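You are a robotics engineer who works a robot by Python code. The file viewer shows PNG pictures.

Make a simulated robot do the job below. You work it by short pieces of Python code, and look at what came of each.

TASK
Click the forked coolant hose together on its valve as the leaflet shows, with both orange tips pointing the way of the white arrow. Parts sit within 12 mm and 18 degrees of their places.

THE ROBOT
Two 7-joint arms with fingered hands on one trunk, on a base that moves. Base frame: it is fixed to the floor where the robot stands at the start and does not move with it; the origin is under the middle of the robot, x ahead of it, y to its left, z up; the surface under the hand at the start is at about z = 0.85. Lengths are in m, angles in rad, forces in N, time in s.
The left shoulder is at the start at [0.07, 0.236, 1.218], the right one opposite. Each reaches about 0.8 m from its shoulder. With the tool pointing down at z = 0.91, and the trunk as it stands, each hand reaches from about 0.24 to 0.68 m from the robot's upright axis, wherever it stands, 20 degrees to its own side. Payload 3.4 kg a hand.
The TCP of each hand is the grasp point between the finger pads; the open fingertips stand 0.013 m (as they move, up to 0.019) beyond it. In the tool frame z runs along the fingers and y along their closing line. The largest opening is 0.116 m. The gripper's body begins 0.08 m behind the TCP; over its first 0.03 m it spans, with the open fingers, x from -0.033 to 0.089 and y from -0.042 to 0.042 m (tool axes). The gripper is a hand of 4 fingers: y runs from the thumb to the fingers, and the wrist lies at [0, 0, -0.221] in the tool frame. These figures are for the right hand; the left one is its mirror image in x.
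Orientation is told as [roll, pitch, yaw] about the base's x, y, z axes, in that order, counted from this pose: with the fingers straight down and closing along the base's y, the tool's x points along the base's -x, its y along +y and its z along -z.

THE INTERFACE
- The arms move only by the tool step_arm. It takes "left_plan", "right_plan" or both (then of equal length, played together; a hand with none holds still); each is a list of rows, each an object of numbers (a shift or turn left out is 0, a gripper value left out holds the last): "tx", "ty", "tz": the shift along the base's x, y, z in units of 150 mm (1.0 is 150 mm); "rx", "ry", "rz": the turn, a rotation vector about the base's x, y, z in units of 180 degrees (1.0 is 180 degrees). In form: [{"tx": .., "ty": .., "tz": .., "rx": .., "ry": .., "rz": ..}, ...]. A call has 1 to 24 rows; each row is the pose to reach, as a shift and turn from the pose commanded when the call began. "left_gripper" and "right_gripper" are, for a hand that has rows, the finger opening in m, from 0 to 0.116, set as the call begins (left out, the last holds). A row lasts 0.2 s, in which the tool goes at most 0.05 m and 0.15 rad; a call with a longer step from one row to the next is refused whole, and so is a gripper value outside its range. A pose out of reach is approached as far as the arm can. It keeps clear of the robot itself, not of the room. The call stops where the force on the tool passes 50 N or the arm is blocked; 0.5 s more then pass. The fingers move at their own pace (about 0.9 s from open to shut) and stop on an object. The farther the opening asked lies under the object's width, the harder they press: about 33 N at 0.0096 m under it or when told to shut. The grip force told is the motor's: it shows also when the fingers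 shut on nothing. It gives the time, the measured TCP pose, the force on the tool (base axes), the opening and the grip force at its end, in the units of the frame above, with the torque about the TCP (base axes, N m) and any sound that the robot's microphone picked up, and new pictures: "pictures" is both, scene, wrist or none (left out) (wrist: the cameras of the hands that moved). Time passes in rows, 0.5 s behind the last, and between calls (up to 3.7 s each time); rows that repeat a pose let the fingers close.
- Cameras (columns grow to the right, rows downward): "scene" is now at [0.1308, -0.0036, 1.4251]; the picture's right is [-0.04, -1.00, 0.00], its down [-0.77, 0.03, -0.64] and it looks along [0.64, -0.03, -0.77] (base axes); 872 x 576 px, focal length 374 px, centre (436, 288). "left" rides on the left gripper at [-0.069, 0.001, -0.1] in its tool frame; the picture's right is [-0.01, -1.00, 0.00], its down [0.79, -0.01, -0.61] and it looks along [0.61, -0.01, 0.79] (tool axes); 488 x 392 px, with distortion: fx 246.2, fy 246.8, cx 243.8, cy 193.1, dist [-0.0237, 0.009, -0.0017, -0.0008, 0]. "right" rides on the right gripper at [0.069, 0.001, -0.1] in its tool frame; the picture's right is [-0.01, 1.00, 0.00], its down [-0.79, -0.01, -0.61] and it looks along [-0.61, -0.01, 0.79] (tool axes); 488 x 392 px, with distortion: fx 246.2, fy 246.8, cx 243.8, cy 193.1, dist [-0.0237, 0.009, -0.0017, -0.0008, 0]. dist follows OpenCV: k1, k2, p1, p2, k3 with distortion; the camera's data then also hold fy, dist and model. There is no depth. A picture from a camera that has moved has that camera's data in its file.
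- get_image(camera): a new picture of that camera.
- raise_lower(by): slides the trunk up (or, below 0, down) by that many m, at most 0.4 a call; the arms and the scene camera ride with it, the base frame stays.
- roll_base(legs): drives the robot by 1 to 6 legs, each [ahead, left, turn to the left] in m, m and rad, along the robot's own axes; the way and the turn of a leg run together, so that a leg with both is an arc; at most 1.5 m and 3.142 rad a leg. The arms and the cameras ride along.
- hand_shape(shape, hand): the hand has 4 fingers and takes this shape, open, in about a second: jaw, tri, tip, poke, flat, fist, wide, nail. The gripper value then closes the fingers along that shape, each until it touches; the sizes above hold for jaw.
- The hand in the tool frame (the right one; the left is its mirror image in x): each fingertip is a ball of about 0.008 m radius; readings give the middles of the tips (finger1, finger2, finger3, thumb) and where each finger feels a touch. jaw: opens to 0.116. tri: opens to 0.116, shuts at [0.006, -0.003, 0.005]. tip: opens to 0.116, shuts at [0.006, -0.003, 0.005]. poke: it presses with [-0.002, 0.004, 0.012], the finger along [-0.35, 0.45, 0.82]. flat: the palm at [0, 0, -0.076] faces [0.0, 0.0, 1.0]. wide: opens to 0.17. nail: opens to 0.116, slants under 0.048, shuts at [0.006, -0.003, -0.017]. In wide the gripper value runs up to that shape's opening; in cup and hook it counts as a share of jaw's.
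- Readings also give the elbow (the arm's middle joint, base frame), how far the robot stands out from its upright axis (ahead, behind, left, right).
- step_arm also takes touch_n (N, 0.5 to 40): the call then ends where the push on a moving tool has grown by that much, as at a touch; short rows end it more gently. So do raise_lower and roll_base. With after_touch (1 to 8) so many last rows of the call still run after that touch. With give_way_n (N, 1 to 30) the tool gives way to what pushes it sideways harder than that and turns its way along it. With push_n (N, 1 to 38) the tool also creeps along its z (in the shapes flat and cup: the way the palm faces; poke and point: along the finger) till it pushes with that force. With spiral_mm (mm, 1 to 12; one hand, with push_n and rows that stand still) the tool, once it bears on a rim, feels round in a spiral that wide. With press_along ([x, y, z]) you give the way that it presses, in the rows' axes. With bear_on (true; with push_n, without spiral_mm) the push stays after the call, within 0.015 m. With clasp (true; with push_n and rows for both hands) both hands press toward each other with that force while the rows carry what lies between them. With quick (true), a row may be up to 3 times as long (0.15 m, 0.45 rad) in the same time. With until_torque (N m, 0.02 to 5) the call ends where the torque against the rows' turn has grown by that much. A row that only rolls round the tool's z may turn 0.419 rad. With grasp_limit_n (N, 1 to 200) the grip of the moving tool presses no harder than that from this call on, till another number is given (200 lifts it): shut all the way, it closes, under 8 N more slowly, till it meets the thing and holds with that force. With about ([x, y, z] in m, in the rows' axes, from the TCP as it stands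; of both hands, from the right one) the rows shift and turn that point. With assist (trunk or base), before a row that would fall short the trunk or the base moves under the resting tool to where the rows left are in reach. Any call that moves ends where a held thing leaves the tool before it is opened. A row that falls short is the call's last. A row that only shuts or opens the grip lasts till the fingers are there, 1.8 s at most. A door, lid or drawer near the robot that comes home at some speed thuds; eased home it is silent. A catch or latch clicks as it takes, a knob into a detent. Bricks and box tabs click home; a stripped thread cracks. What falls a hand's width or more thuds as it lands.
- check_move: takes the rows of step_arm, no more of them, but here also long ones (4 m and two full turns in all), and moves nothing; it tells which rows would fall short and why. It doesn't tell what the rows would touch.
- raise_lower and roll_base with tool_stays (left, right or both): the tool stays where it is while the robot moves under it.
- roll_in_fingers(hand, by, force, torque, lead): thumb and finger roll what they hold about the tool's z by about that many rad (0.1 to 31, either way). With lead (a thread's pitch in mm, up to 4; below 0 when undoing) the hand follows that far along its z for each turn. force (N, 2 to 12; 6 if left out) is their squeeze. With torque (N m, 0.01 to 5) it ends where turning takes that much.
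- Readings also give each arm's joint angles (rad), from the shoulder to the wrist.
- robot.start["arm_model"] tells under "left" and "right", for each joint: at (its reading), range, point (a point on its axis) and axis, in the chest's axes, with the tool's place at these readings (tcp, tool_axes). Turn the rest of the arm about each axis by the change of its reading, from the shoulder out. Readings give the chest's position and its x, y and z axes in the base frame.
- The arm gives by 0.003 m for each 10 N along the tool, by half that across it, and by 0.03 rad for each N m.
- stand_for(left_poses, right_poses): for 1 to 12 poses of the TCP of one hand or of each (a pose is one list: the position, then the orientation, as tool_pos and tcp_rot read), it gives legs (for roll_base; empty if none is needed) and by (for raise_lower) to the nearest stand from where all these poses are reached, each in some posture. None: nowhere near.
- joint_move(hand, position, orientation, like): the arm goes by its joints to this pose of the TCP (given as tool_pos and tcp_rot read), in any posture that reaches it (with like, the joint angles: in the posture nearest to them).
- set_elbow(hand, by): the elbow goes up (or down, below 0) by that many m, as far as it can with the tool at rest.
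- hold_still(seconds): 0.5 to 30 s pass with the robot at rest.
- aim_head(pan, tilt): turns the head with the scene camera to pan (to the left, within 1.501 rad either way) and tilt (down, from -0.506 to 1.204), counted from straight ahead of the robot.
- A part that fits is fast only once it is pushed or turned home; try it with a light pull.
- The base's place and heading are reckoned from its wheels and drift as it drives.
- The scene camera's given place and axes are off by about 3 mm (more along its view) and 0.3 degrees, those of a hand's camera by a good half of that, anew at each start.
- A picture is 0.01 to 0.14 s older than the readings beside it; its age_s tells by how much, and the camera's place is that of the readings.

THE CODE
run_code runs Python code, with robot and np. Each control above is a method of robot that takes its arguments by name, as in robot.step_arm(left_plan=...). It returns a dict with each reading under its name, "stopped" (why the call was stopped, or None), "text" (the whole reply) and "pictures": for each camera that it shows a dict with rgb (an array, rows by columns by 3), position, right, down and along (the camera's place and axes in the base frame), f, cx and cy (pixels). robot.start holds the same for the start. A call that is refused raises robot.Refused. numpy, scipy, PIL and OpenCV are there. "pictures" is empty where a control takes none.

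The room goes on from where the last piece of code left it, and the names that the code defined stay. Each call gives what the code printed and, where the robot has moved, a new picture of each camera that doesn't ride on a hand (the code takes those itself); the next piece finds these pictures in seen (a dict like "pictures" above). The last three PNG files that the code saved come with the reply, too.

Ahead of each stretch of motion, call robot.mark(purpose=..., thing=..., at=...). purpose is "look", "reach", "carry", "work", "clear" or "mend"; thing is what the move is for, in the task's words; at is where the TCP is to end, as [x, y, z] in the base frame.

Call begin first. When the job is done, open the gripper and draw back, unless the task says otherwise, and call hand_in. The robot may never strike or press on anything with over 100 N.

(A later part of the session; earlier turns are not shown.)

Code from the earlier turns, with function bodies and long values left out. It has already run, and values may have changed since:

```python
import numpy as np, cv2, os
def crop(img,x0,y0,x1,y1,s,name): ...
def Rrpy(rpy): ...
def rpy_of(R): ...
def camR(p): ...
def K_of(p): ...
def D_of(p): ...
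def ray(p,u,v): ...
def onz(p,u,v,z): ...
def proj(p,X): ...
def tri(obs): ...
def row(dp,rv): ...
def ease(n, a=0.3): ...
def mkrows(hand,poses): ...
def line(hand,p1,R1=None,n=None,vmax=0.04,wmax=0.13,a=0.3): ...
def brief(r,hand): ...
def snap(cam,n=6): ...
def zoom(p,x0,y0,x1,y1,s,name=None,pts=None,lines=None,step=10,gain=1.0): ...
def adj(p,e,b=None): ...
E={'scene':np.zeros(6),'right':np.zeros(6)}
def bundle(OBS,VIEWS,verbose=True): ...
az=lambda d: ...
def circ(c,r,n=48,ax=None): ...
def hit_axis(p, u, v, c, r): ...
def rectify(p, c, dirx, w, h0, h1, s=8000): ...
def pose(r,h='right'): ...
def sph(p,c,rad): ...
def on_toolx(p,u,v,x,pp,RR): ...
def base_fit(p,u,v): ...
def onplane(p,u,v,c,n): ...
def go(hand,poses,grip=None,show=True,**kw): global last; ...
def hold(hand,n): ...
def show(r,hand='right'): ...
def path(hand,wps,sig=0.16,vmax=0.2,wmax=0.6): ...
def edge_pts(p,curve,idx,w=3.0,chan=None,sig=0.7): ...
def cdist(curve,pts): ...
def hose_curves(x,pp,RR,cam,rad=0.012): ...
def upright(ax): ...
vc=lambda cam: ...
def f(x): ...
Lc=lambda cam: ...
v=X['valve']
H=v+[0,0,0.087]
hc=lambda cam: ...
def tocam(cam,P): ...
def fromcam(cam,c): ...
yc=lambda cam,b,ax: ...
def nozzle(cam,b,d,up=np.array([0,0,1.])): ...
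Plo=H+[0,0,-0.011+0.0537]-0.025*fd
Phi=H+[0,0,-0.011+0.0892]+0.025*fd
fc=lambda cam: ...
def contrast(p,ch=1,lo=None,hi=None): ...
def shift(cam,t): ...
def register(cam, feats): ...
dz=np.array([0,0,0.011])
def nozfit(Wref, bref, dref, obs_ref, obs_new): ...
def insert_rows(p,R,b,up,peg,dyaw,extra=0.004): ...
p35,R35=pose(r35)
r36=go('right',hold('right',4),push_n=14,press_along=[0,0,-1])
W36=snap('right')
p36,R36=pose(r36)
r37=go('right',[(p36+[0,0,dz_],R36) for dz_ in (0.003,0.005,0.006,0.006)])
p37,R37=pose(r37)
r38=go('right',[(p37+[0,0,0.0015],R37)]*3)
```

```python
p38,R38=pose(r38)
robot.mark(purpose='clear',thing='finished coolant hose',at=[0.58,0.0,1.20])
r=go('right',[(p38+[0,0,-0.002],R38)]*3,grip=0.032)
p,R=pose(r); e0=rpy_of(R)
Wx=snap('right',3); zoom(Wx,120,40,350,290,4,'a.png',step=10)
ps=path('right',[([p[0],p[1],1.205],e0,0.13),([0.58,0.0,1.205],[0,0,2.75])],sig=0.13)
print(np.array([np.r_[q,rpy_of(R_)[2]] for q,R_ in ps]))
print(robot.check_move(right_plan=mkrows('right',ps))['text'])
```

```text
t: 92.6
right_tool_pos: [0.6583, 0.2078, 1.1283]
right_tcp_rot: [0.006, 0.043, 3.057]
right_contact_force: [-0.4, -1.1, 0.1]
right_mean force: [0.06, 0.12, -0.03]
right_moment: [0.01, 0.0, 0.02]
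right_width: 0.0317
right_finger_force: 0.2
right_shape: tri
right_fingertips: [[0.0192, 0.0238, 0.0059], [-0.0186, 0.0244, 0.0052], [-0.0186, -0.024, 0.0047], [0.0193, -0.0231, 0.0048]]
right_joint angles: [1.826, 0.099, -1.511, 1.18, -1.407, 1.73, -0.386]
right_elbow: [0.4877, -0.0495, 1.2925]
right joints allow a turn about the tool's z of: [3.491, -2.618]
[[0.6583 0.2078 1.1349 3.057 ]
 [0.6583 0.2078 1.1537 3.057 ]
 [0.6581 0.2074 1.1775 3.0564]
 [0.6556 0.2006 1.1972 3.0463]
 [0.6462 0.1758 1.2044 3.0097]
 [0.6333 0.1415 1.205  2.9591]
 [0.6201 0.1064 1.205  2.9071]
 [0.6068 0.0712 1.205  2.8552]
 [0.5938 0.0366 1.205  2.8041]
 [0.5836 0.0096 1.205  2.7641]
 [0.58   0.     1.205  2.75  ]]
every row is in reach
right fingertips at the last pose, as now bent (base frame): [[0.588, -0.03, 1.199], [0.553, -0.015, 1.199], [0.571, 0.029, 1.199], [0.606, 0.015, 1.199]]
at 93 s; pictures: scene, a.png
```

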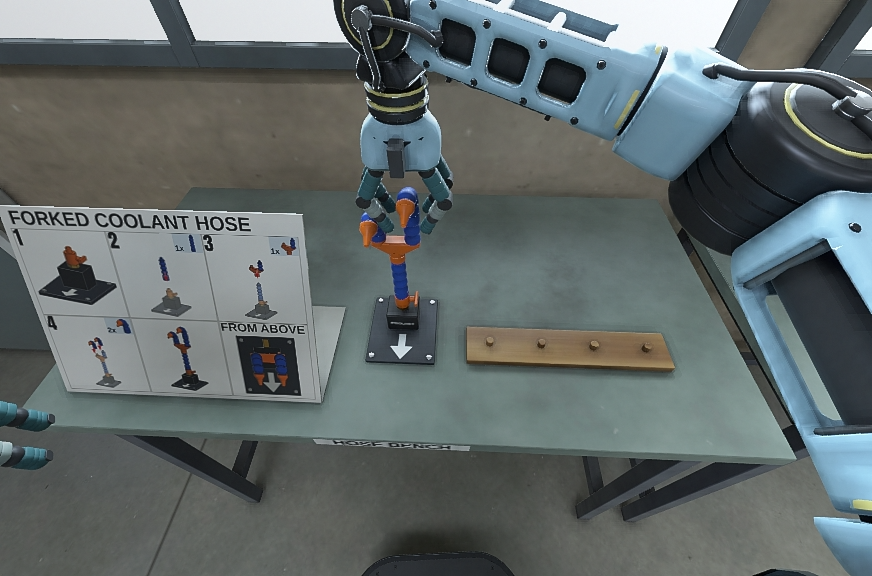

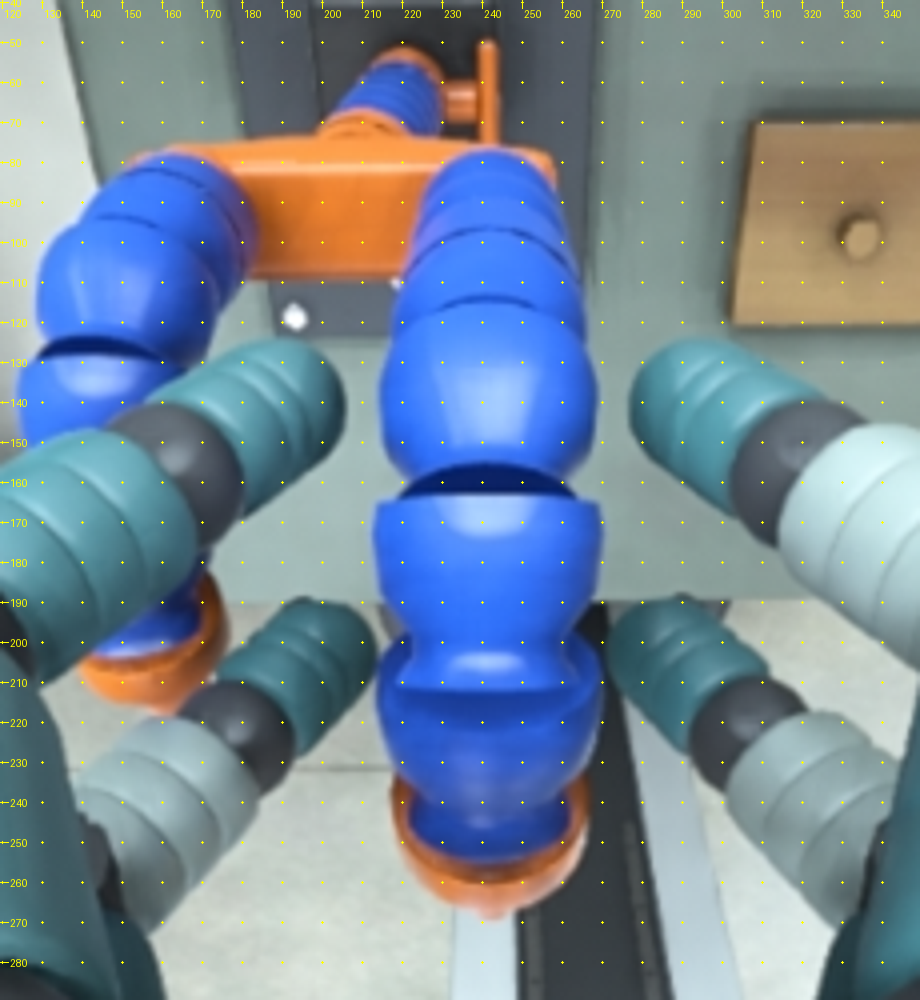

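```python
r40=go('right',ps)
S40=snap('scene'); S40a=adj(S40,E['scene']); W40=snap('right')
dN=np.array([np.cos(np.radians(175.4)),np.sin(np.radians(175.4)),0])
L=nozzle(S40a,Plo-dz,dN)[:1]+nozzle(S40a,Phi-dz,dN)[:1]+[proj(S40a,[v-dz,H+[0,0,0.03]])]+fc(S40a)[2:]
zoom(S40,345,178,455,370,7,'a.png',gain=1.3,lines=L)
zoom(S40,145,315,310,405,8,'b.png',gain=1.2,step=50)
```

```text
t: 95.3
right_tool_pos: [0.5789, -0.0008, 1.2027]
right_tcp_rot: [0.0, -0.004, 2.754]
right_contact_force: [-0.6, -1.0, 0.1]
right_moment: [0.02, 0.02, -0.01]
right_width: 0.0317
right_finger_force: 0.1
right_shape: tri
right_fingertips: [[0.0192, 0.0238, 0.0059], [-0.0186, 0.0244, 0.0052], [-0.0186, -0.024, 0.0047], [0.0193, -0.0231, 0.0048]]
right_joint angles: [2.068, 0.824, -1.543, 1.761, -1.147, 1.881, -0.173]
right_elbow: [0.4034, -0.2294, 1.3176]
right joints allow a turn about the tool's z of: [3.316, -2.793]
at 95 s; pictures: scene, a.png, b.png
```

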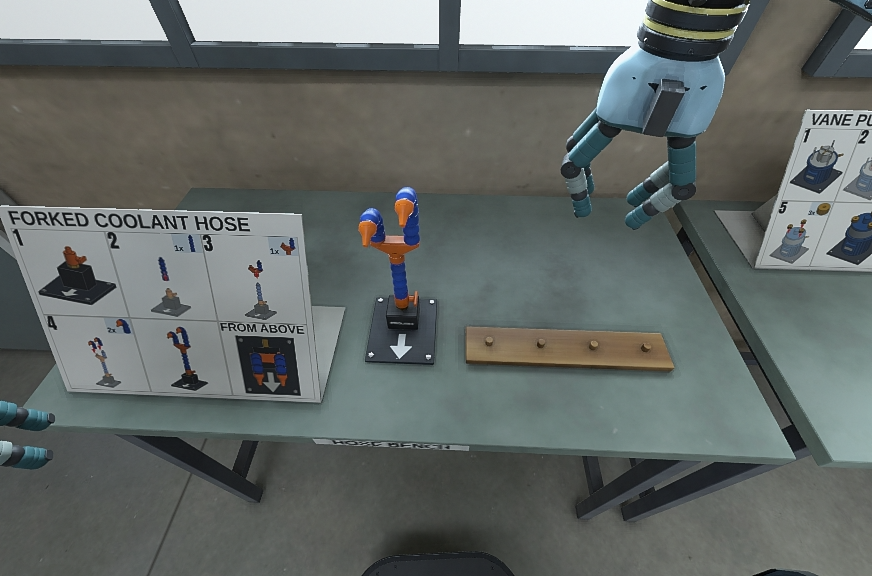

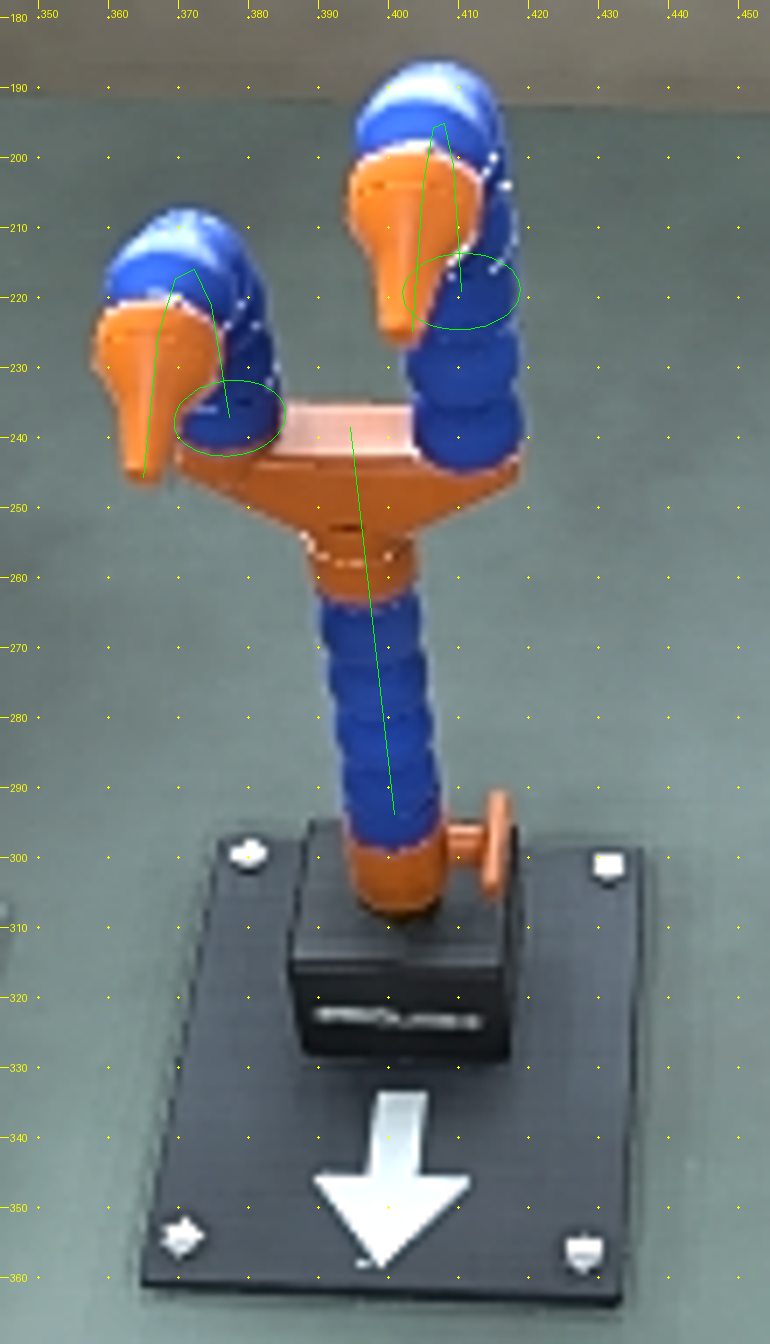

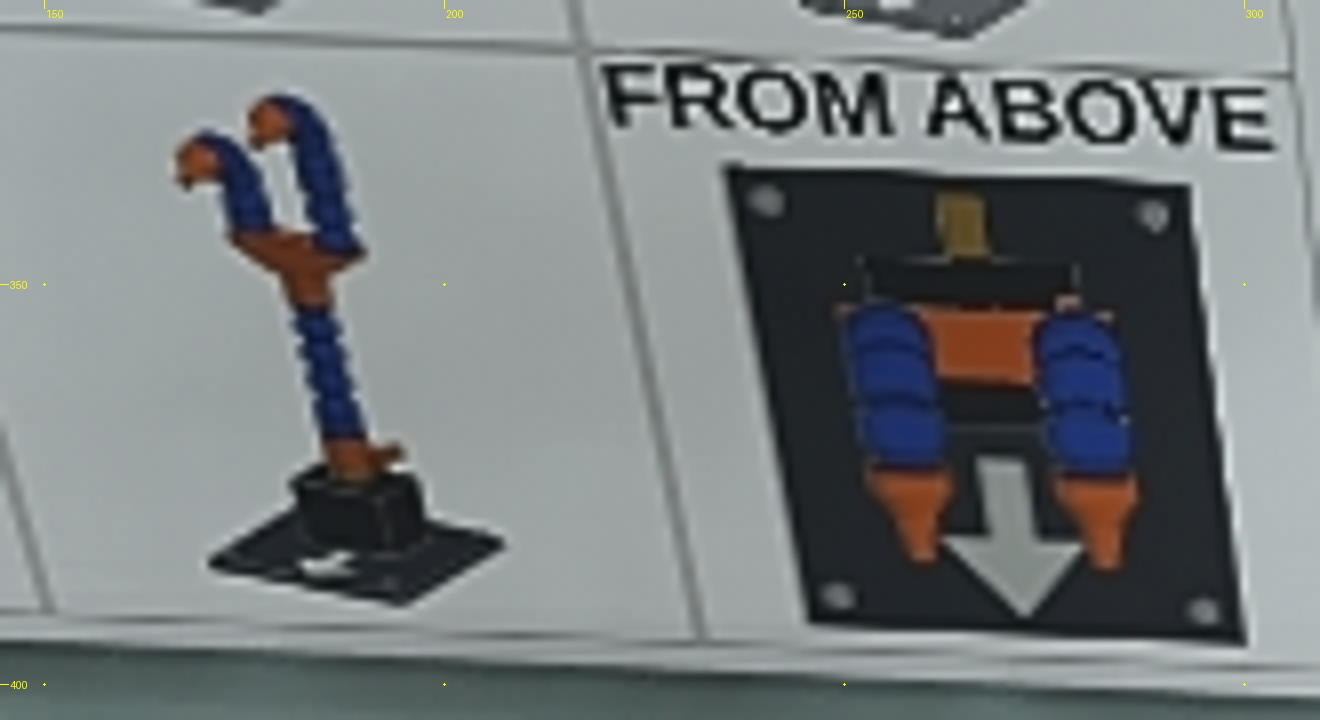

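Request:
hand_in()

```text
Handed in.
```

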